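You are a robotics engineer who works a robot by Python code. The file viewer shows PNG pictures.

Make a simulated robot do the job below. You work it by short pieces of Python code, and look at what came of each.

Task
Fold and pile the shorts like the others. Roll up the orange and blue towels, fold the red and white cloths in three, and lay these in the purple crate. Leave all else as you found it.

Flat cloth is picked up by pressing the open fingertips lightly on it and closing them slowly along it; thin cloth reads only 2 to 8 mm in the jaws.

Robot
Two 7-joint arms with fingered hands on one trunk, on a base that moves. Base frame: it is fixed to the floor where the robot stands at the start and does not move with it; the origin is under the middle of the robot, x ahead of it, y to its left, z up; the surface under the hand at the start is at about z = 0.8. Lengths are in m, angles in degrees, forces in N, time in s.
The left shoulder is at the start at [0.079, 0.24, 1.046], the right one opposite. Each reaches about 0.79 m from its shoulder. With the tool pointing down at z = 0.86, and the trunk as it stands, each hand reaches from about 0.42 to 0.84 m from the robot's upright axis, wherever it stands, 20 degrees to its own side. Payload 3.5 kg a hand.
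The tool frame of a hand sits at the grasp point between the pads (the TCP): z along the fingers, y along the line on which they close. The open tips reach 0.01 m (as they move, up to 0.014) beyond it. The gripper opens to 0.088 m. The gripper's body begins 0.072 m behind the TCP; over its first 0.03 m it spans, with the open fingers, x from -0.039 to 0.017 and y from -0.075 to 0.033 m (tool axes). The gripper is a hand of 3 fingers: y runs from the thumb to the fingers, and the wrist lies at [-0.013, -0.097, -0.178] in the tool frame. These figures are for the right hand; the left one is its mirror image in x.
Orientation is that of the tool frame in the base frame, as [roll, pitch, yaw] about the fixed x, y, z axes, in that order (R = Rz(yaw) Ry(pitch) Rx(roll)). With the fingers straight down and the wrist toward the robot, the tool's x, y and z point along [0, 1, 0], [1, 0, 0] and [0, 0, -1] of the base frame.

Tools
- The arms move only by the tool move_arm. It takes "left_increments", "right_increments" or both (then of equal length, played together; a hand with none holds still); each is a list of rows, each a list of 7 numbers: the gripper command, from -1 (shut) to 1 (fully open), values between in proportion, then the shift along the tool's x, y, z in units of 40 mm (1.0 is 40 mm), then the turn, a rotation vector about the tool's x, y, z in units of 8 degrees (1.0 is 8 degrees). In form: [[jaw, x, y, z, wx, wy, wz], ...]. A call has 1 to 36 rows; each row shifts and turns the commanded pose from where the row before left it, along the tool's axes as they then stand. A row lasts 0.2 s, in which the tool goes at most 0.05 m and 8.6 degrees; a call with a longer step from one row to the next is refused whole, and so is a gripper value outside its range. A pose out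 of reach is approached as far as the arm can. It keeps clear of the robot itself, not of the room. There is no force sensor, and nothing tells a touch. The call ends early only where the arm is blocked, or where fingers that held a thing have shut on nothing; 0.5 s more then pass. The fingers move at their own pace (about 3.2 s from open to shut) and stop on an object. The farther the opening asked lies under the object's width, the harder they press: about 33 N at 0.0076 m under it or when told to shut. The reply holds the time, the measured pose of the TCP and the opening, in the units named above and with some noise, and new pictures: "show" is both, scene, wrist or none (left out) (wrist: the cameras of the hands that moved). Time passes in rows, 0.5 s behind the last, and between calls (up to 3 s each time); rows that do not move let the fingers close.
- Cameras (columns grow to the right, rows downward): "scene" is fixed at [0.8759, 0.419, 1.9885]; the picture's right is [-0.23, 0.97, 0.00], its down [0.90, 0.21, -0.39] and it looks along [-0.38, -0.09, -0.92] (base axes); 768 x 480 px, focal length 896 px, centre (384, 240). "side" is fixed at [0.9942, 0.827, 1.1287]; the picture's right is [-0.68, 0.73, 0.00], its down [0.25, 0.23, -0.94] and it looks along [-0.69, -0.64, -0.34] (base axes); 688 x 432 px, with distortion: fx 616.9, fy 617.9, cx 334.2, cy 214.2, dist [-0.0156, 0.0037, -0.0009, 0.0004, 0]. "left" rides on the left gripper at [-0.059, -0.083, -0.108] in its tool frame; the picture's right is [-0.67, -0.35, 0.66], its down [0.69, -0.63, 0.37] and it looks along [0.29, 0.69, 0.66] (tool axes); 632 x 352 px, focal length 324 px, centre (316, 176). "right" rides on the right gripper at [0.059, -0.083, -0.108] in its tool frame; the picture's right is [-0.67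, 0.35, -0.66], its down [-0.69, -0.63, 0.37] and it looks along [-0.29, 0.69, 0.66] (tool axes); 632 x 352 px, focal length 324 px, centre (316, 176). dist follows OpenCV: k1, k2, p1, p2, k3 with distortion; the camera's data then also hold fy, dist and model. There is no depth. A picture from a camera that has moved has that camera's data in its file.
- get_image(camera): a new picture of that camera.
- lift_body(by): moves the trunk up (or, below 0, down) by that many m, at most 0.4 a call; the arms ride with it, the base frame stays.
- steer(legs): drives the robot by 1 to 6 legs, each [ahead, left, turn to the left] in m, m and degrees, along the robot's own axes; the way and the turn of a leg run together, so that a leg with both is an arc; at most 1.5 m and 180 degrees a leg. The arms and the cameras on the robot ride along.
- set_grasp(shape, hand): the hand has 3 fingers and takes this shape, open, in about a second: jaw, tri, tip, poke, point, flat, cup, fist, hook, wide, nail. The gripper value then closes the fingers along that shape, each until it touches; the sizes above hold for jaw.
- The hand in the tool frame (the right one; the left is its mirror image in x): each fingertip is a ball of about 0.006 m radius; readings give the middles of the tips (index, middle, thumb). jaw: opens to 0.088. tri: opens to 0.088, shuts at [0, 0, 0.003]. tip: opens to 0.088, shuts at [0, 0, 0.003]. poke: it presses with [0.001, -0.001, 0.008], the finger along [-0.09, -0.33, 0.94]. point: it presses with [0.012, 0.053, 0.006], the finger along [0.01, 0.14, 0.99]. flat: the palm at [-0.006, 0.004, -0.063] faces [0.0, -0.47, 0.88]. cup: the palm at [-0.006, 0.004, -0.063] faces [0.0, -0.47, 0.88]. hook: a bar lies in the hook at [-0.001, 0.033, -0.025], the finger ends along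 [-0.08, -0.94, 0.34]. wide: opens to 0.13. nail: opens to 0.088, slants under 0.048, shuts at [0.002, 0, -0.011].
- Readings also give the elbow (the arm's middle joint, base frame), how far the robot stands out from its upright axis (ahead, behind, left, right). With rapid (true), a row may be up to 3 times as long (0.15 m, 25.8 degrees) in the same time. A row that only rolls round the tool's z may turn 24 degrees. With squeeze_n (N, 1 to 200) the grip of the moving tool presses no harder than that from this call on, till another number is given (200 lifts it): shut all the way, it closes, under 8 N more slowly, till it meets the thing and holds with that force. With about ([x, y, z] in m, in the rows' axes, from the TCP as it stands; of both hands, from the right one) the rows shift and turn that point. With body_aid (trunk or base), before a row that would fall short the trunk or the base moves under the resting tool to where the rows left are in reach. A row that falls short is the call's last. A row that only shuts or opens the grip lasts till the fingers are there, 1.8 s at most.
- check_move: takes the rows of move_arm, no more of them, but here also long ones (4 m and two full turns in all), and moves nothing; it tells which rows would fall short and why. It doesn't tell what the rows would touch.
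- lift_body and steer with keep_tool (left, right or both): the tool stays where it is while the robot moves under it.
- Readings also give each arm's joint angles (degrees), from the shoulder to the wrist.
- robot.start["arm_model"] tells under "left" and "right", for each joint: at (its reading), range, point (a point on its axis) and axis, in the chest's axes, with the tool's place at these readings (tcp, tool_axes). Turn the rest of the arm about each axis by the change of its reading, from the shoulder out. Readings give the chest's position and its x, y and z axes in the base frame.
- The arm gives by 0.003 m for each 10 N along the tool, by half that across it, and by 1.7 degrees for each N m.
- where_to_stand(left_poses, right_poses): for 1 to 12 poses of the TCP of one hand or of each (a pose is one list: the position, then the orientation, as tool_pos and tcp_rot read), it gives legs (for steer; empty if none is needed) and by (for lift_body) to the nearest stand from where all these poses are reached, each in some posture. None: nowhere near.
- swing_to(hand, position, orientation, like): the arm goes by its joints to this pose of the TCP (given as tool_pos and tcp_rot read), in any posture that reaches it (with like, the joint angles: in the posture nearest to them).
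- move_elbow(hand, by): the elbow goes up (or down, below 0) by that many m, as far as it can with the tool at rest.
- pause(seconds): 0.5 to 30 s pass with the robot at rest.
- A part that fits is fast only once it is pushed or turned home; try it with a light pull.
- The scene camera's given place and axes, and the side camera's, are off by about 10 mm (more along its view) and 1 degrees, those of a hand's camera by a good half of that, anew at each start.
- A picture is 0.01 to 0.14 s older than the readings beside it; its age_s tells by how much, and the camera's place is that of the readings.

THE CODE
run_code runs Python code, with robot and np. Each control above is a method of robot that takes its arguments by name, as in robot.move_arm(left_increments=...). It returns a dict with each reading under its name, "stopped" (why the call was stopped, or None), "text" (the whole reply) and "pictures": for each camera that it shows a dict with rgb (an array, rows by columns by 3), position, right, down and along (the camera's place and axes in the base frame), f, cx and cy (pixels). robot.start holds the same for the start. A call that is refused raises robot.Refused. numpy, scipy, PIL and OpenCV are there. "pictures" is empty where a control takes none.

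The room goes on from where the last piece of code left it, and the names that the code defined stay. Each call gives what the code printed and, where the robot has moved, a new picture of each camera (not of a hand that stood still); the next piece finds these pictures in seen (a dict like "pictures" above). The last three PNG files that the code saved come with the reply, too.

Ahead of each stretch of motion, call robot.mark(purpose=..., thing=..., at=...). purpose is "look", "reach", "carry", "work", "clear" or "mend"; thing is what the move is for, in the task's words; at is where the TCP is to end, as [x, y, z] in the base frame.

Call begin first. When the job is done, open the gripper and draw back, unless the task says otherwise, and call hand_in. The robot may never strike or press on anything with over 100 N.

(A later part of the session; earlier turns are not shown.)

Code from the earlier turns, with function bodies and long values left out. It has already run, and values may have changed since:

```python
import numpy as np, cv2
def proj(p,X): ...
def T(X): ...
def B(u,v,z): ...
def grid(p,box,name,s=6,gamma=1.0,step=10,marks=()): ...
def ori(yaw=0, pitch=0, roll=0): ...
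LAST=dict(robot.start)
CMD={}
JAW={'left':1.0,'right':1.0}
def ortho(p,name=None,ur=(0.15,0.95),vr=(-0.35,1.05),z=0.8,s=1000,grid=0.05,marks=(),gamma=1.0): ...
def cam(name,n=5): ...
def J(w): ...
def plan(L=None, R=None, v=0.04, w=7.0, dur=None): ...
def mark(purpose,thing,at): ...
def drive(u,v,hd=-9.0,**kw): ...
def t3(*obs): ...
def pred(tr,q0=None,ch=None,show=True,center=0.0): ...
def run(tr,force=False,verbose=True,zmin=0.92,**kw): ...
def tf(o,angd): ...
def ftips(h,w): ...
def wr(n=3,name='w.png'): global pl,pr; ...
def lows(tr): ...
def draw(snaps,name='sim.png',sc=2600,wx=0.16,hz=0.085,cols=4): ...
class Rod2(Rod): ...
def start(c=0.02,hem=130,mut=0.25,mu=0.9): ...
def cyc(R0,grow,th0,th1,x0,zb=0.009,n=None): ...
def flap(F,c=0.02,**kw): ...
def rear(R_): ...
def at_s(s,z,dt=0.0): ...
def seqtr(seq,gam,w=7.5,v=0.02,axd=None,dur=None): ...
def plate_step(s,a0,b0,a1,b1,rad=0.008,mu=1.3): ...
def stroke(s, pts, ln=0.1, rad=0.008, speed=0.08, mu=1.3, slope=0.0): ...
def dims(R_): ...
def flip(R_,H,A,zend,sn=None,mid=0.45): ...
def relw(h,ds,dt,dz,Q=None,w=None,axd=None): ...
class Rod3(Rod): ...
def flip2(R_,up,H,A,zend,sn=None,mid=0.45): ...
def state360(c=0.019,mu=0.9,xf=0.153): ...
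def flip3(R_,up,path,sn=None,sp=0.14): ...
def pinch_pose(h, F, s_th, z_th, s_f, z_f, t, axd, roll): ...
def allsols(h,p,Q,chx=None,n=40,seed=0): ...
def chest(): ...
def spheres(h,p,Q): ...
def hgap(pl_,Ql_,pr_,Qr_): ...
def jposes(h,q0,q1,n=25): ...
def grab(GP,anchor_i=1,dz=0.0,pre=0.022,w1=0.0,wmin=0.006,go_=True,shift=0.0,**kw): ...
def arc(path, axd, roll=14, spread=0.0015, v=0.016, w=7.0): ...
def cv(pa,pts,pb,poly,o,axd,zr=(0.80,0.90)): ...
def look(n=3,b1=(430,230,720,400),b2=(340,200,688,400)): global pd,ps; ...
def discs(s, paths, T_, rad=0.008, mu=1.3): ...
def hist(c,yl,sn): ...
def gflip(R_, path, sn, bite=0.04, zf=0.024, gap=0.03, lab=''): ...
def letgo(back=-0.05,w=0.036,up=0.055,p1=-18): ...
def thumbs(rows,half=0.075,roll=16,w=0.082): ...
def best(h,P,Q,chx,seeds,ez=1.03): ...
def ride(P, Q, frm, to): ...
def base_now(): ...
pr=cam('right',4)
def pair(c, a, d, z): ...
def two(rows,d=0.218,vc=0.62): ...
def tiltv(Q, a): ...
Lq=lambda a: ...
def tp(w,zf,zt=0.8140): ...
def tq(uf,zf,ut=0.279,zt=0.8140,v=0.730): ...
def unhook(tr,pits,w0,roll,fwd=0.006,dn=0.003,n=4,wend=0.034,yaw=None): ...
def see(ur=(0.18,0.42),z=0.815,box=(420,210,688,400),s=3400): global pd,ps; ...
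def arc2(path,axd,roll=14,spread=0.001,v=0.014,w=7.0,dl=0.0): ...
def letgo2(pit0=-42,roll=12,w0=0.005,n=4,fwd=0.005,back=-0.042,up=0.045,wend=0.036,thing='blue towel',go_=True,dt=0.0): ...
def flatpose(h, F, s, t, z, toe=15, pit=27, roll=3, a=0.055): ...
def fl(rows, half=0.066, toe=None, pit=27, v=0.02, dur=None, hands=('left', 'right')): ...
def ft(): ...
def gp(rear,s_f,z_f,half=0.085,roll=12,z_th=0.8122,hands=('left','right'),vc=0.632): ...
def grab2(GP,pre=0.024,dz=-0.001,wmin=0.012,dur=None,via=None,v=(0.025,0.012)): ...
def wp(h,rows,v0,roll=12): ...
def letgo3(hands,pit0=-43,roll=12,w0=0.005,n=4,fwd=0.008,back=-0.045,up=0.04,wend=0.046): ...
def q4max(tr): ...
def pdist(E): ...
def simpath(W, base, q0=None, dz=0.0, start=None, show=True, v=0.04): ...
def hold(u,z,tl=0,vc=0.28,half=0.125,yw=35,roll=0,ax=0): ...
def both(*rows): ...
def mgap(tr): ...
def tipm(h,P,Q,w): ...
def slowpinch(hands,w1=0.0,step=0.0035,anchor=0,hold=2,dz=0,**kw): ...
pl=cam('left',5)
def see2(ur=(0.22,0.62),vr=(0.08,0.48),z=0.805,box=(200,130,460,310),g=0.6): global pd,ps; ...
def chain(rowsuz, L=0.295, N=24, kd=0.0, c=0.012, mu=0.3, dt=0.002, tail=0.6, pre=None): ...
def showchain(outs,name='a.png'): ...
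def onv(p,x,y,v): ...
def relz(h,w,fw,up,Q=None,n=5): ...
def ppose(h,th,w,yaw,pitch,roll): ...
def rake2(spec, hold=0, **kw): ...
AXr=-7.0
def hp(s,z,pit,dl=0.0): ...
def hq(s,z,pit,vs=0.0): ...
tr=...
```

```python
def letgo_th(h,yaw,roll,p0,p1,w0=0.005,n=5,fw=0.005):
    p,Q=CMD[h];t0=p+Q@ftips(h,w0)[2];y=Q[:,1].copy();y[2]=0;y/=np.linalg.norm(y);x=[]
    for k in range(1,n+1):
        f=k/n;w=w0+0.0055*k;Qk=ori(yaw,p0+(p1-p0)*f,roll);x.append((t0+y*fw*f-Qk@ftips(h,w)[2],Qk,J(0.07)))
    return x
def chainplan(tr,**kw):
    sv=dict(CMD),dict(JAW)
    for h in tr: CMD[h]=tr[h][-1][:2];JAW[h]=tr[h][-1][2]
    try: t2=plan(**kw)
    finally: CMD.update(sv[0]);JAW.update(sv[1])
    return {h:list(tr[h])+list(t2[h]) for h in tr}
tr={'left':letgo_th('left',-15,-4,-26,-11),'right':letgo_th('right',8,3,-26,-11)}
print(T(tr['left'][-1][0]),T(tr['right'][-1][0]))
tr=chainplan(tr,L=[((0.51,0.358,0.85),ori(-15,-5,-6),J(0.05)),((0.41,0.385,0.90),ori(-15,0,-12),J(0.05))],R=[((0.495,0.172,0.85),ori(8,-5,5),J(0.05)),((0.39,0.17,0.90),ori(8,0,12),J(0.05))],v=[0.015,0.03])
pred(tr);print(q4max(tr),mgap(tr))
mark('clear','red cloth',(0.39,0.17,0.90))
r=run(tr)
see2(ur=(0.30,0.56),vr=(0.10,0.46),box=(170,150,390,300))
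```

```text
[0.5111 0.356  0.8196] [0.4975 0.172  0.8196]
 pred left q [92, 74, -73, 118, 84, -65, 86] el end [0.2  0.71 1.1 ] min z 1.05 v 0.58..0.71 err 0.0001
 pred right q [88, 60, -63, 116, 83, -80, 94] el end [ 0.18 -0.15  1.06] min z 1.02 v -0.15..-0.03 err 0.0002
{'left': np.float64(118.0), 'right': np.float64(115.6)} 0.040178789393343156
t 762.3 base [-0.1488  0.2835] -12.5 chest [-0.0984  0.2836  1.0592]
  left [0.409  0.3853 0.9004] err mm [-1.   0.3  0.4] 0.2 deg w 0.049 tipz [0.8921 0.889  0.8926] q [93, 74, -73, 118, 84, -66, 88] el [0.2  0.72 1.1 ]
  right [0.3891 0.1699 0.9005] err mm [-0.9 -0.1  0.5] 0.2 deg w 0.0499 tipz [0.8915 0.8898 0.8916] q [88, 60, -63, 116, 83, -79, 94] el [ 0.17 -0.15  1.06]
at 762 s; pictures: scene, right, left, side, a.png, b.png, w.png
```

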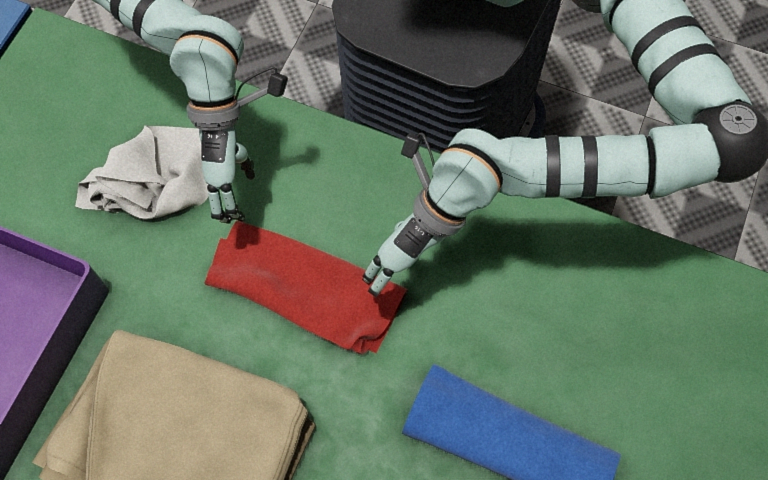

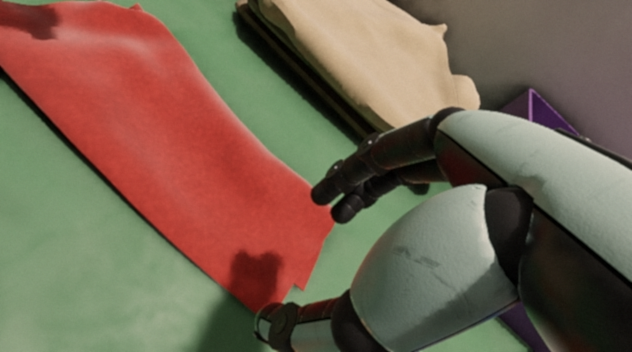

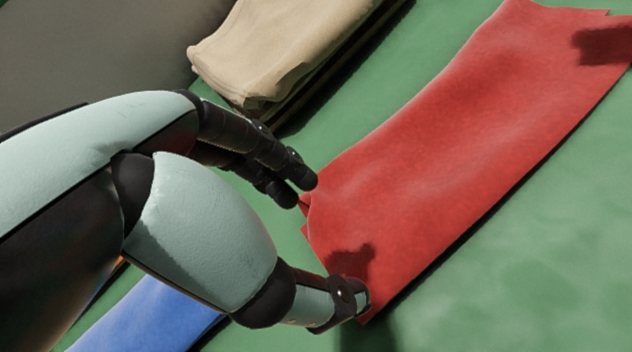

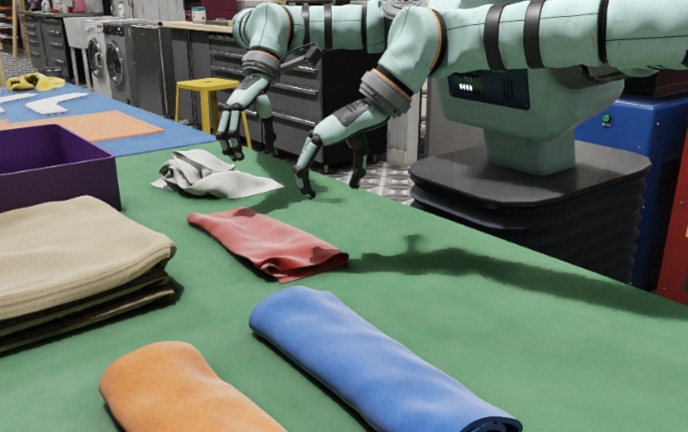

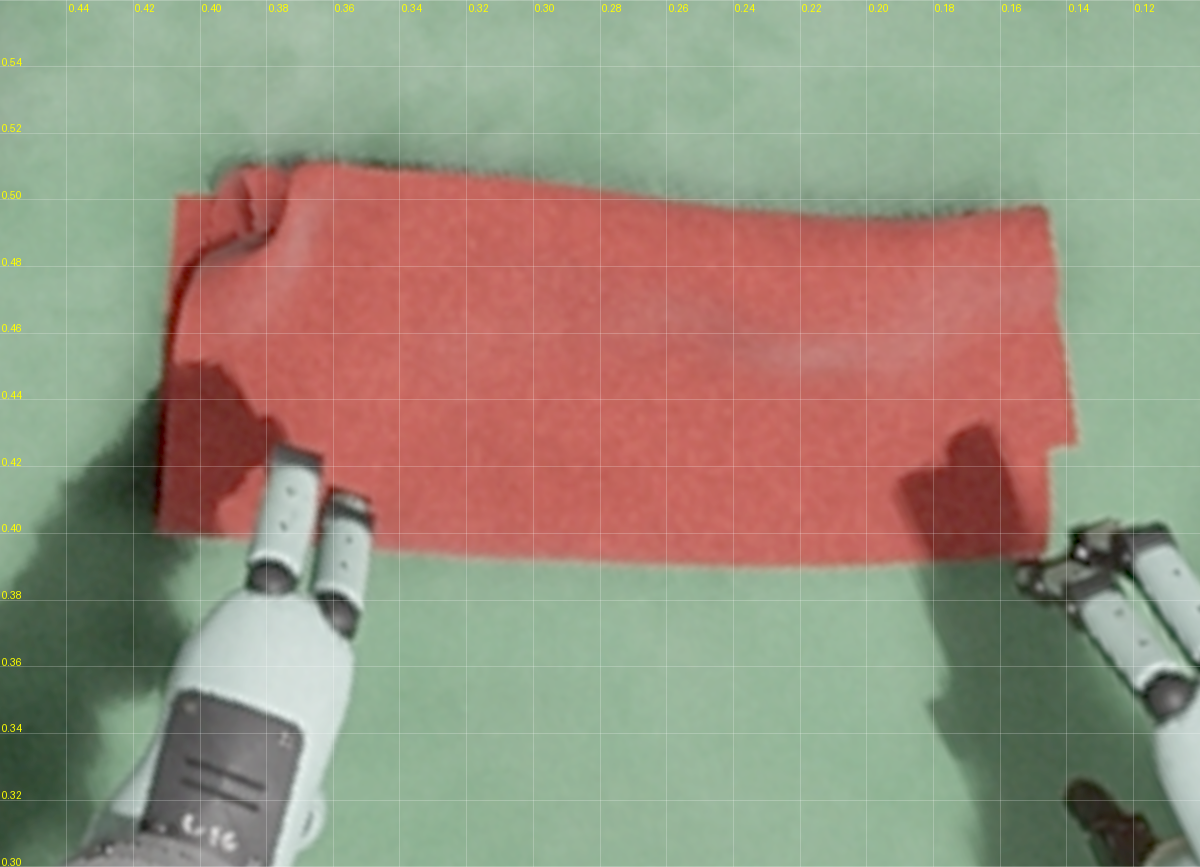

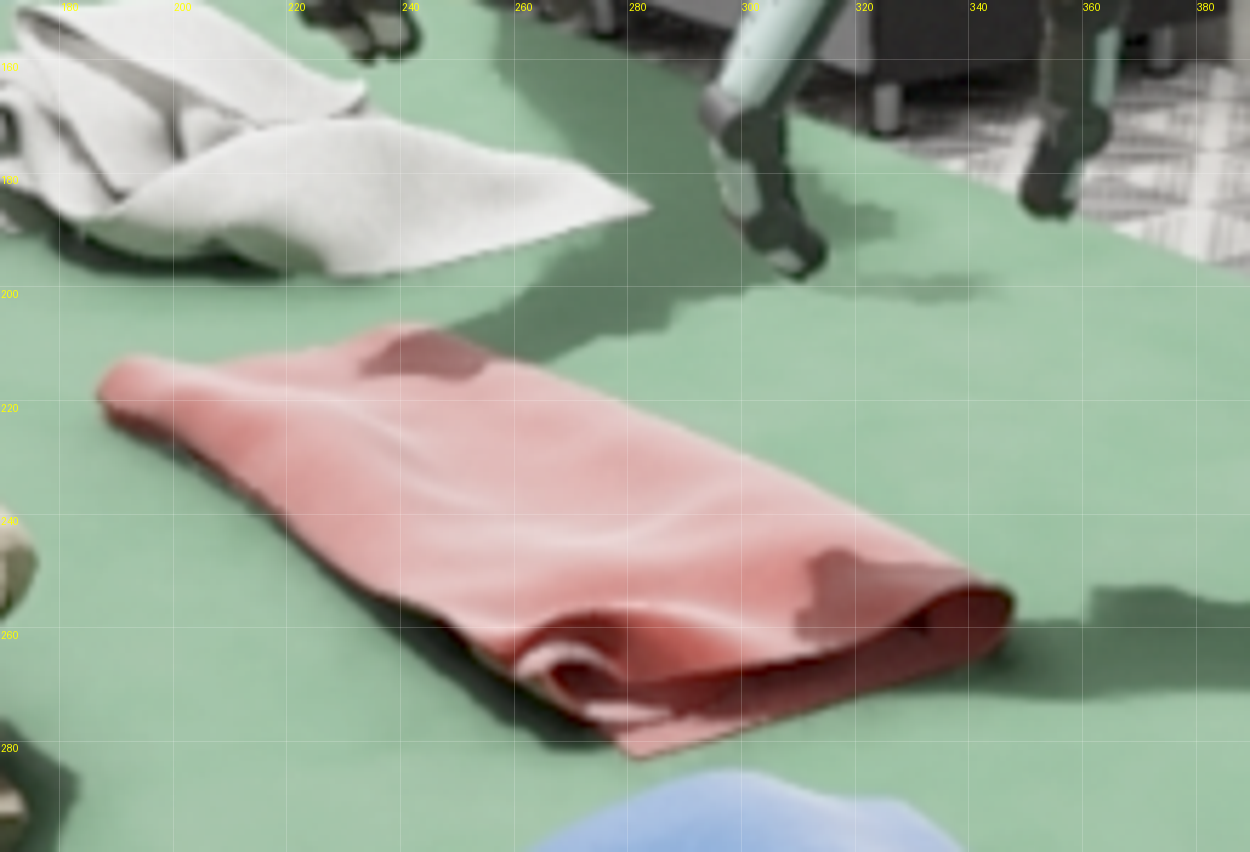

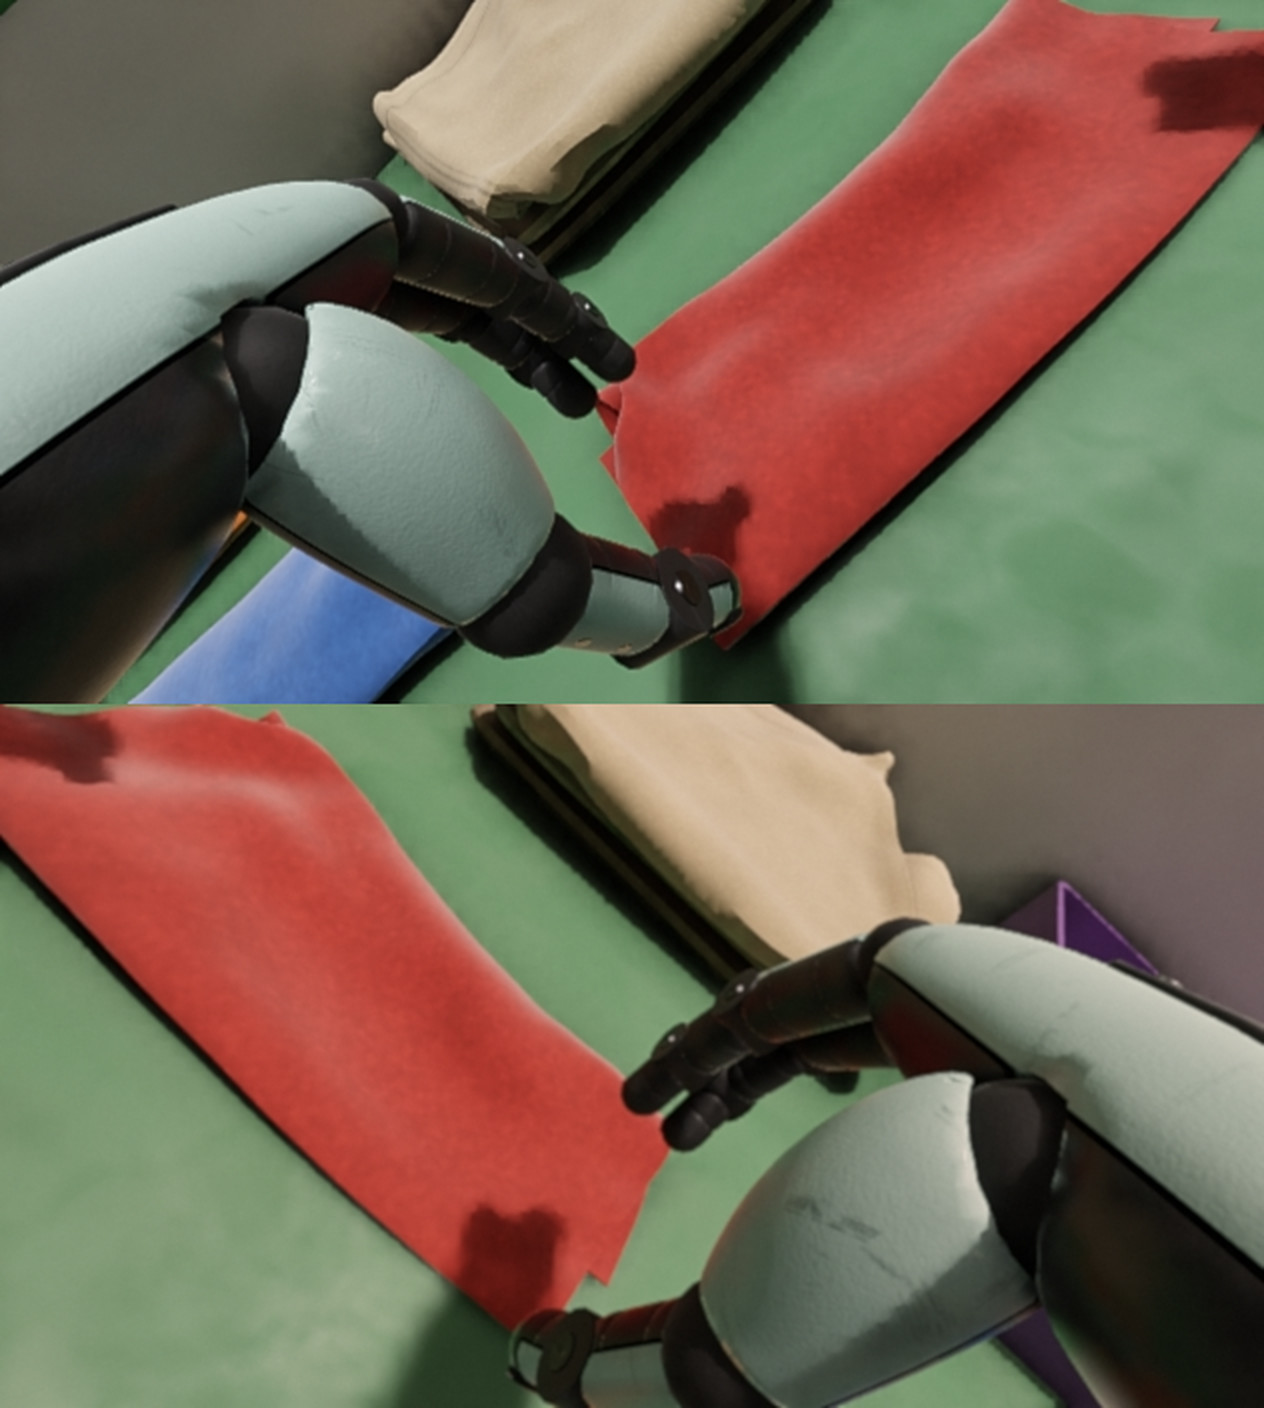

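```python
mark('reach','white cloth',(0.35,-0.17,0.90))
r=drive(-0.19,-0.05,-10)
ps=cam('scene',7);pd=cam('side',7)
ortho(ps,'a.png',(0.24,0.50),(-0.14,0.12),0.812,4400,gamma=1.5,grid=0.02)
grid(pd,(135,130,300,215),'b.png',s=7.4,gamma=1.6,step=10);wr(5)
```

```text
t 765.0 base [-0.1965 -0.0424] -10.8 chest [-0.1427 -0.0465  1.0592]
  left [0.361  0.0727 0.9004] err mm [0. 0. 0.] 0.0 deg w 0.049 tipz [0.892  0.889  0.8927] q [93, 74, -73, 118, 84, -66, 87] el [0.14 0.4  1.1 ]
  right [ 0.3485 -0.1428  0.8999] err mm [0. 0. 0.] 0.0 deg w 0.0499 tipz [0.8908 0.8891 0.8911] q [88, 60, -63, 116, 83, -79, 94] el [ 0.14 -0.47  1.06]
at 765 s; pictures: scene, right, left, side, a.png, b.png, w.png
```

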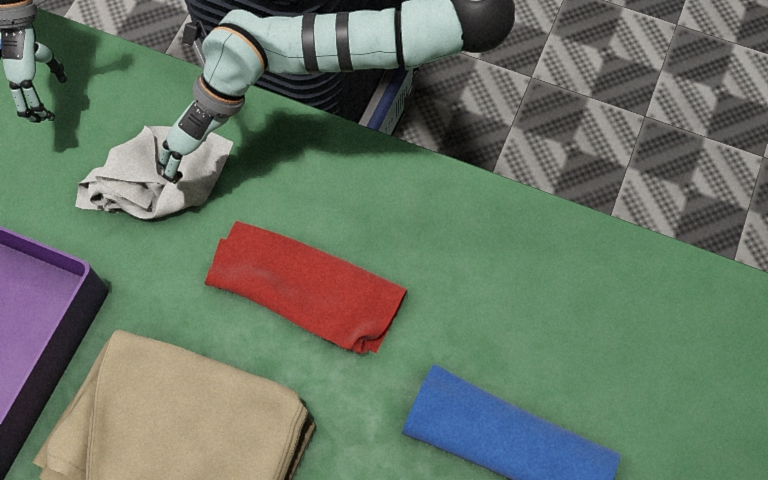

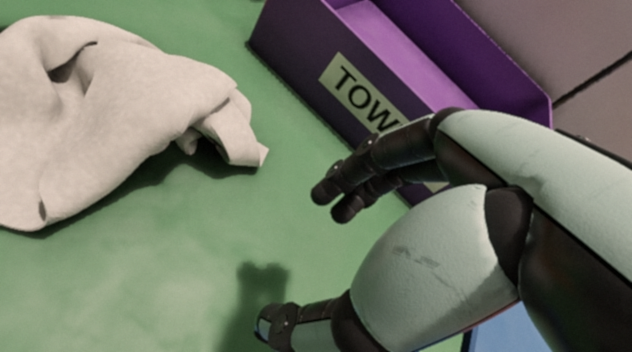

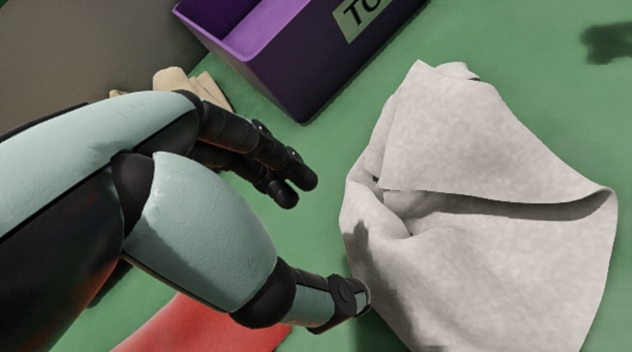

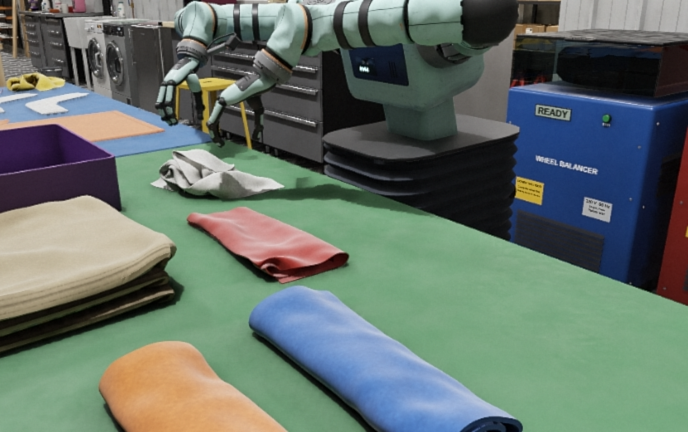

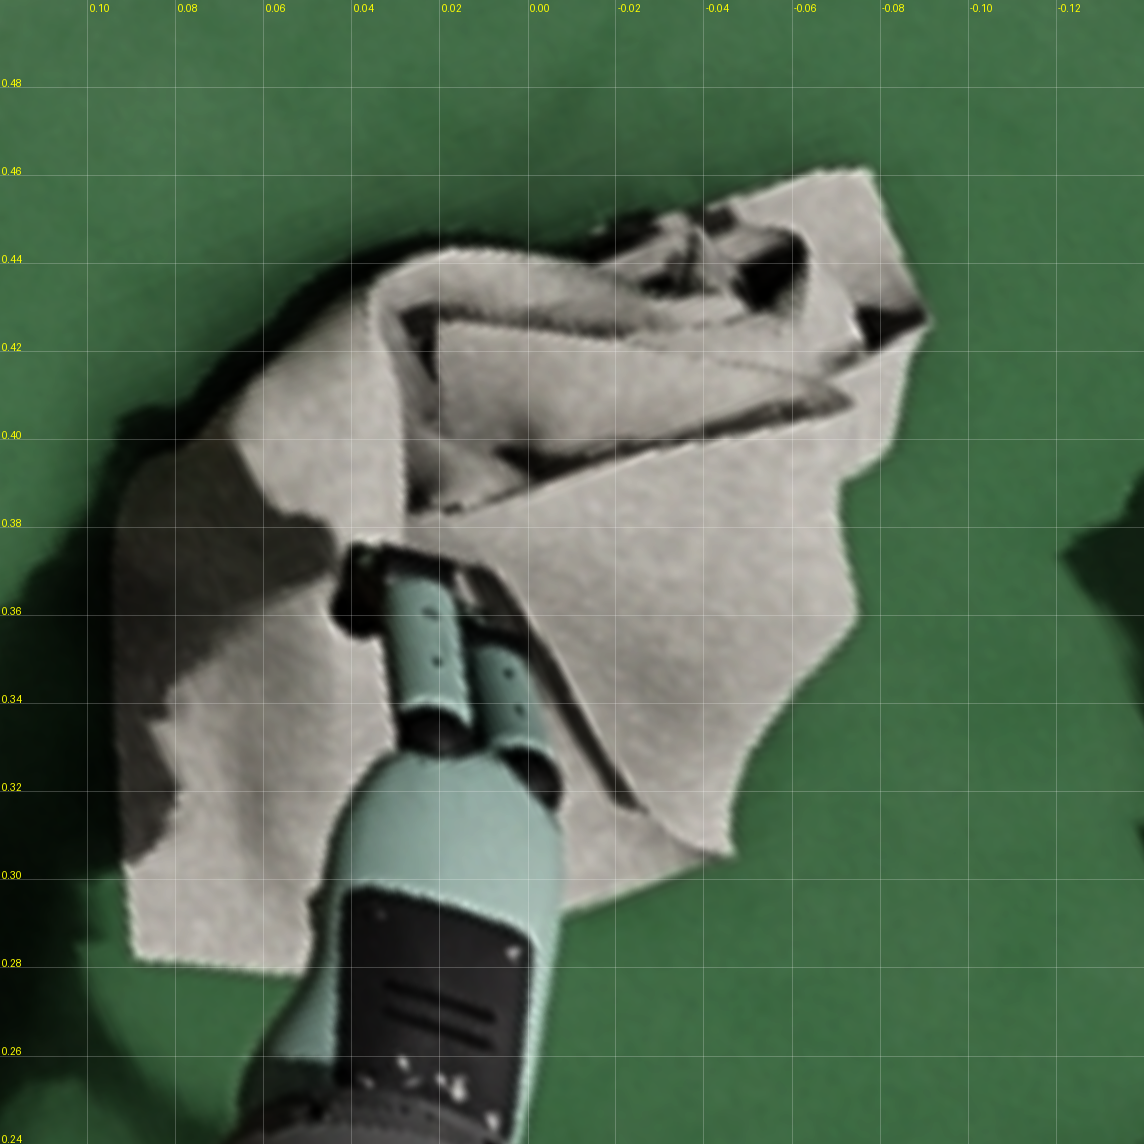

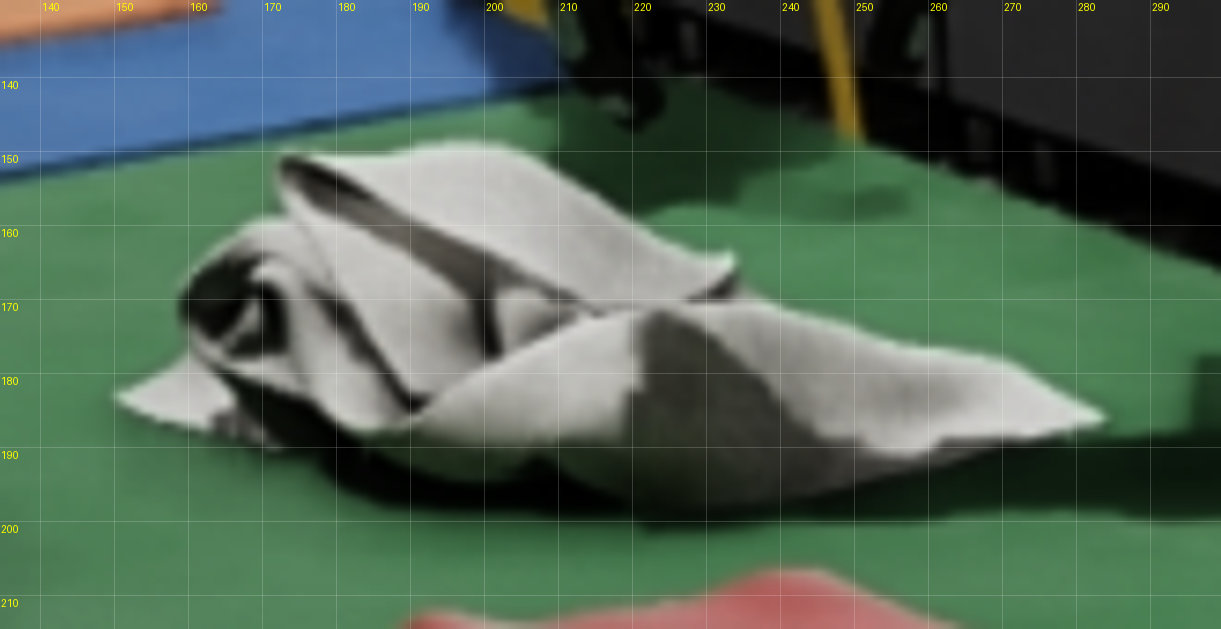

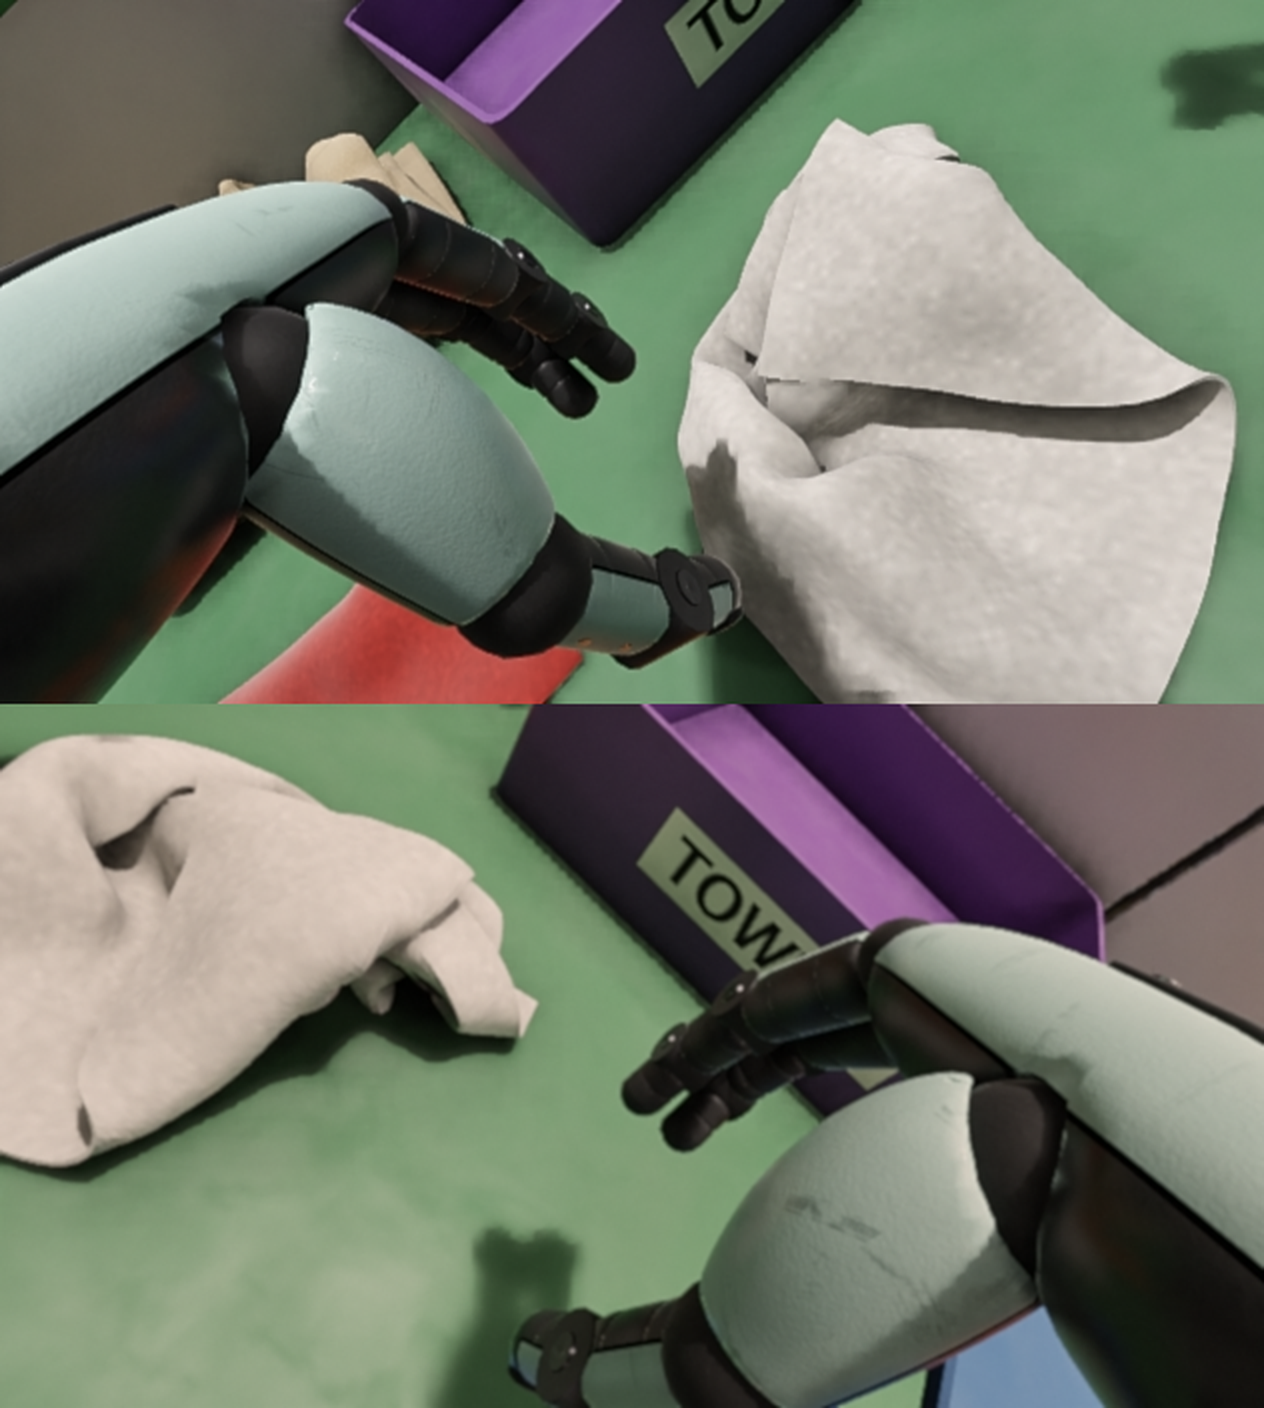

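```python
grid(pl,(335,120,485,270),'a.png',s=7.5,gamma=1.8,step=10)
grid(pr,(10,5,170,125),'b.png',s=7.5,gamma=1.8,step=10)
sp=lambda u,v,z=0.812:proj(ps,B(u,v,z))
print('C3');t3((pl,379,188),(ps,*sp(0.380,0.028)));t3((pl,379,188),(pr,97,43))
print('loop');t3((pl,606,187),(ps,*sp(0.306,-0.046)),(pd,233,164))
print('far end');t3((pl,419,60),(pr,237,86),(pd,173,151))
print('C2');t3((pr,269,150),(pd,150,183),(ps,*sp(0.461,-0.078)))
print('C1');t3((pd,284,186),(ps,*sp(0.282,0.089)))
```

```text
C3
[0.3914 0.0371 0.8424] [[-2.3, 5.9], [-2.8, -0.7]]
[0.3934 0.0331 0.8407] [[1.0, 0.9], [1.0, -0.9]]
loop
[ 0.3097 -0.0407  0.8216] [[0.5, -0.5], [0.4, -0.1], [-0.2, 0.0]]
far end
[ 0.4252 -0.0466  0.865 ] [[-0.1, -1.1], [-2.2, 0.5], [-0.5, -0.1]]
C2
[ 0.4593 -0.0817  0.8048] [[-0.6, 0.4], [-0.1, -0.3], [-0.1, 0.3]]
C1
[0.278  0.0847 0.8016] [[0.4, -0.1], [-0.3, 0.3]]
at 765 s; pictures: a.png, b.png
```

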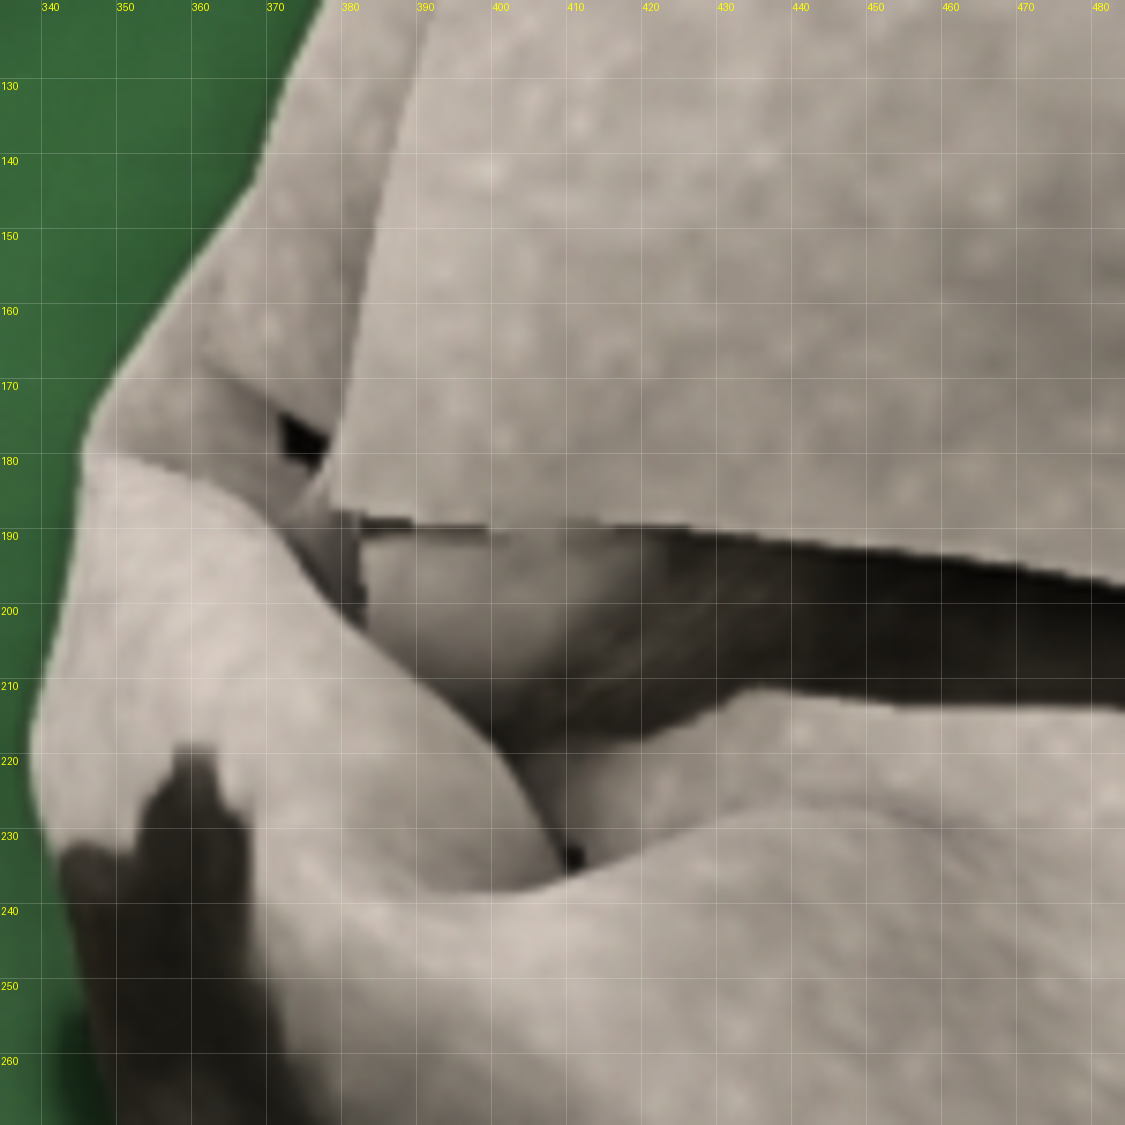

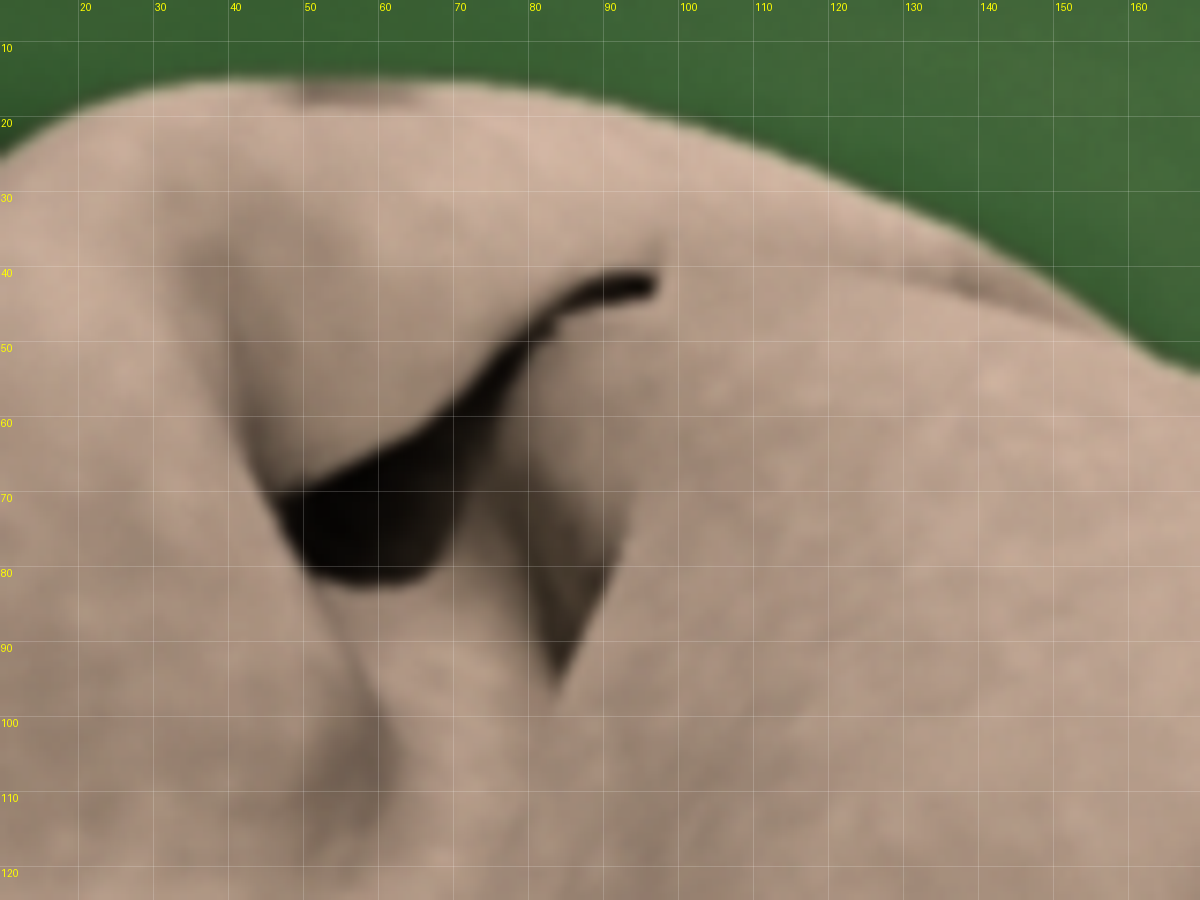

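```python
tr=plan(L=[((0.335,0.15,0.90),ori(-40,0,-8),J(0.036)),((0.30,0.19,0.885),ori(-70,0,-4),None)],R=[((0.36,-0.07,0.915),ori(-3,6,10),J(0.04)),((0.378,0.006,0.892),ori(-15,10,6),None)],v=0.03)
pred(tr);print(q4max(tr),mgap(tr))
mark('reach','white cloth',(0.385,0.01,0.845))
if mgap(tr)>0.025:
    r=run(tr)
    wr(5)
```

```text
pred left q [77, 91, -64, 111, 138, -61, -22] el end [0.06 0.45 1.1 ] min z 1.10 v 0.40..0.45 err 0.0001
 pred right q [105, 23, -78, 92, 80, -112, 143] el end [ 0.21 -0.28  1.07] min z 1.06 v -0.47..-0.28 err 0.0001
{'left': np.float64(118.0), 'right': np.float64(115.4)} 0.054525505997612356
t 767.8 base [-0.1965 -0.0423] -10.8 chest [-0.1429 -0.0442  1.0592]
  left [0.3    0.1912 0.8847] err mm [-0.   1.2 -0.3] 0.3 deg w 0.0358 tipz [0.8767 0.8749 0.8763] q [75, 92, -61, 112, 137, -61, -21] el [0.05 0.46 1.1 ]
  right [0.3778 0.0081 0.8922] err mm [-0.2  2.1  0.2] 0.4 deg w 0.0403 tipz [0.8883 0.8863 0.8795] q [104, 24, -78, 93, 81, -112, 143] el [ 0.21 -0.28  1.07]
at 768 s; pictures: scene, right, left, side, w.png
```

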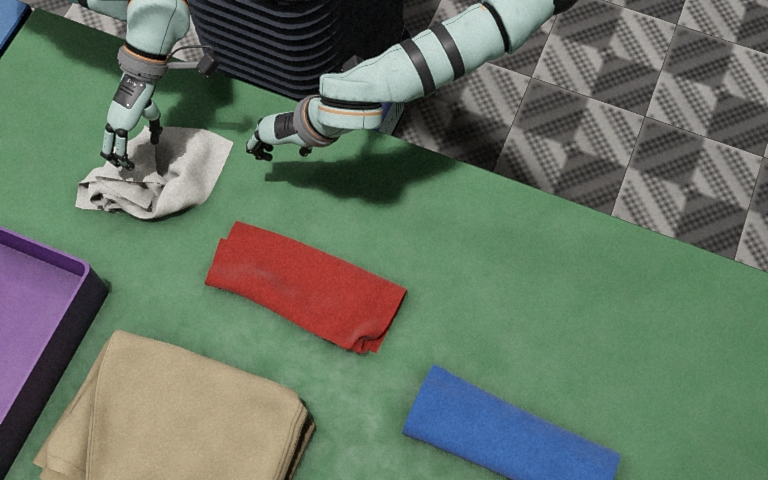

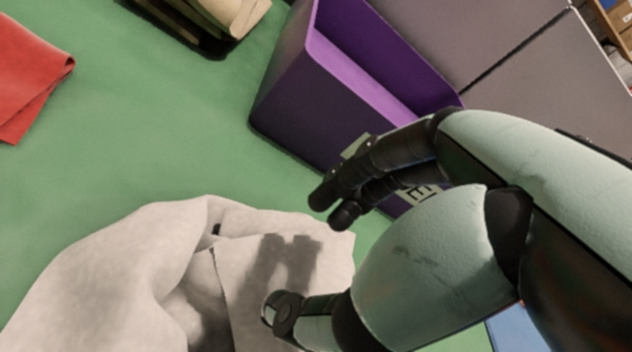

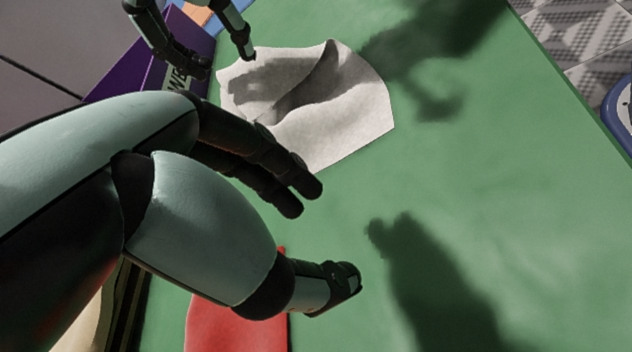

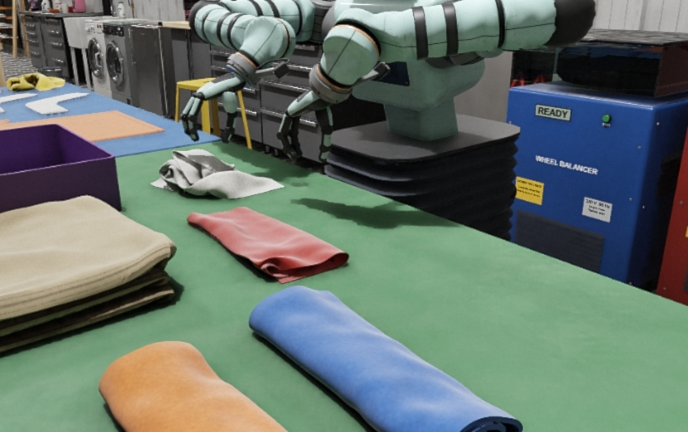

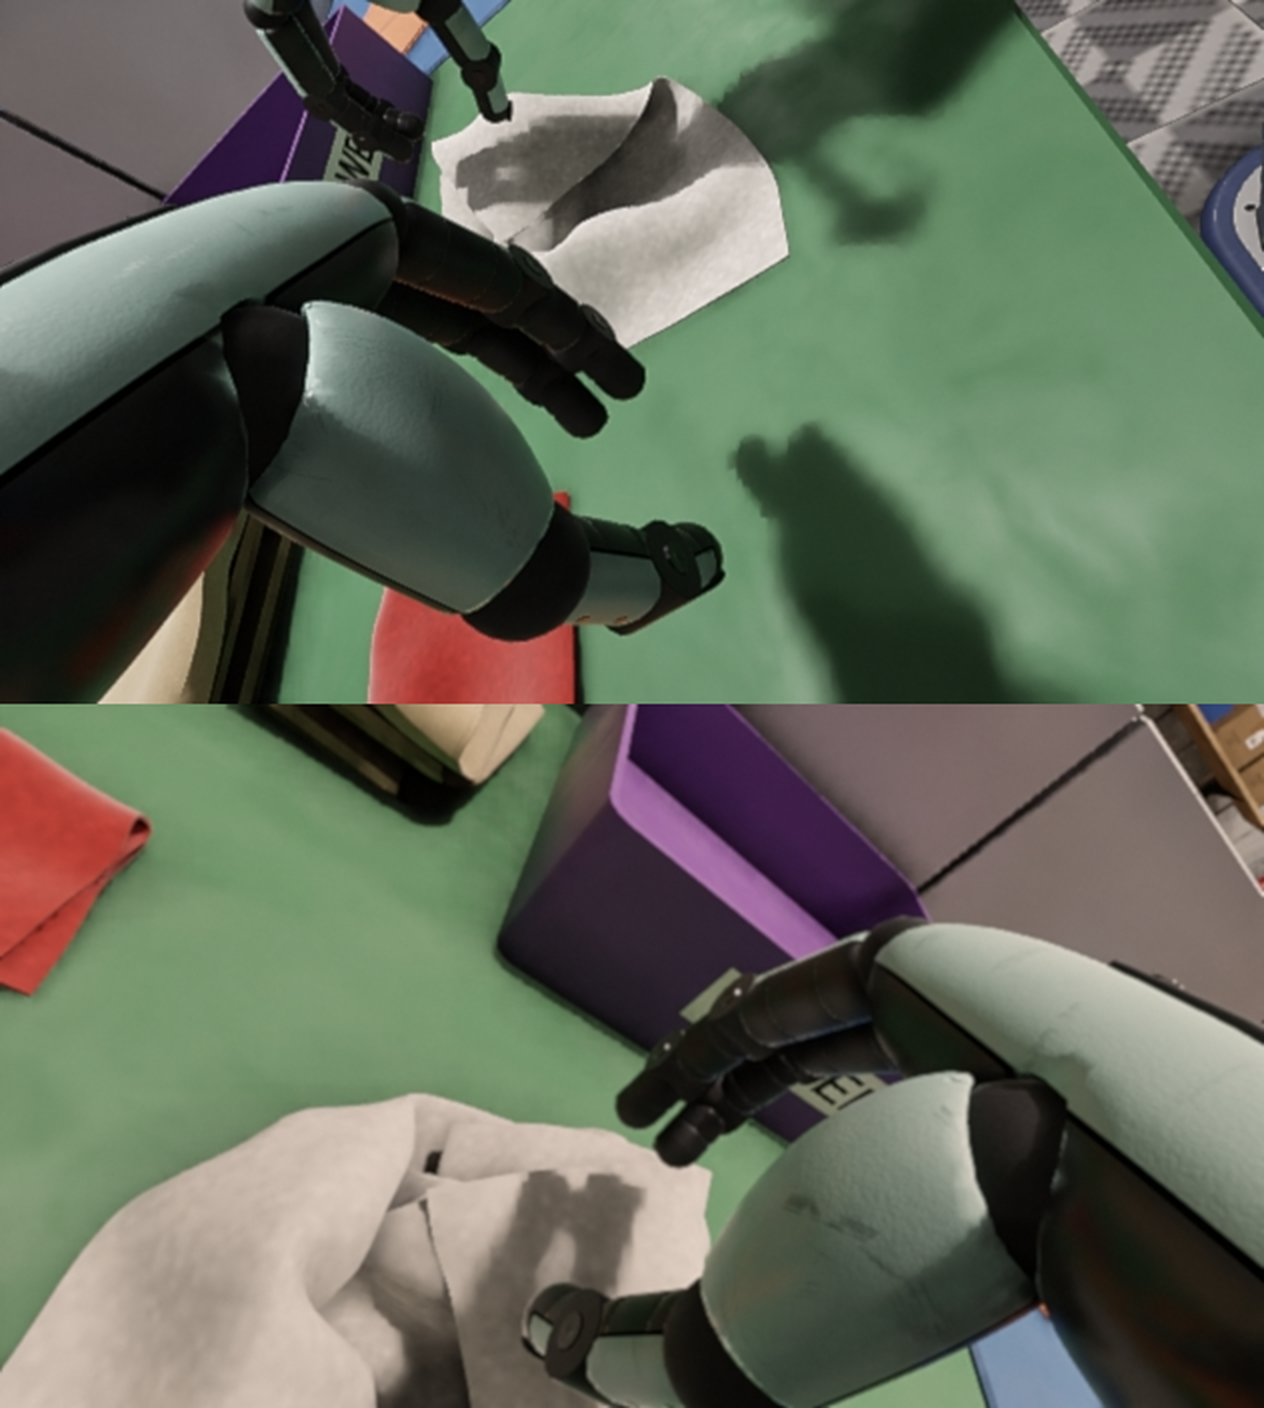

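```python
grid(pr,(150,185,330,352),'a.png',s=6.5,gamma=1.8,step=10)
grid(pl,(205,30,405,180),'b.png',s=6,gamma=1.5,step=10)
ps=cam('scene',7);pd=cam('side',7)
grid(ps,(70,120,240,230),'c.png',s=7,gamma=1.3,step=10)
```

```text
at 768 s; pictures: a.png, b.png, c.png
```

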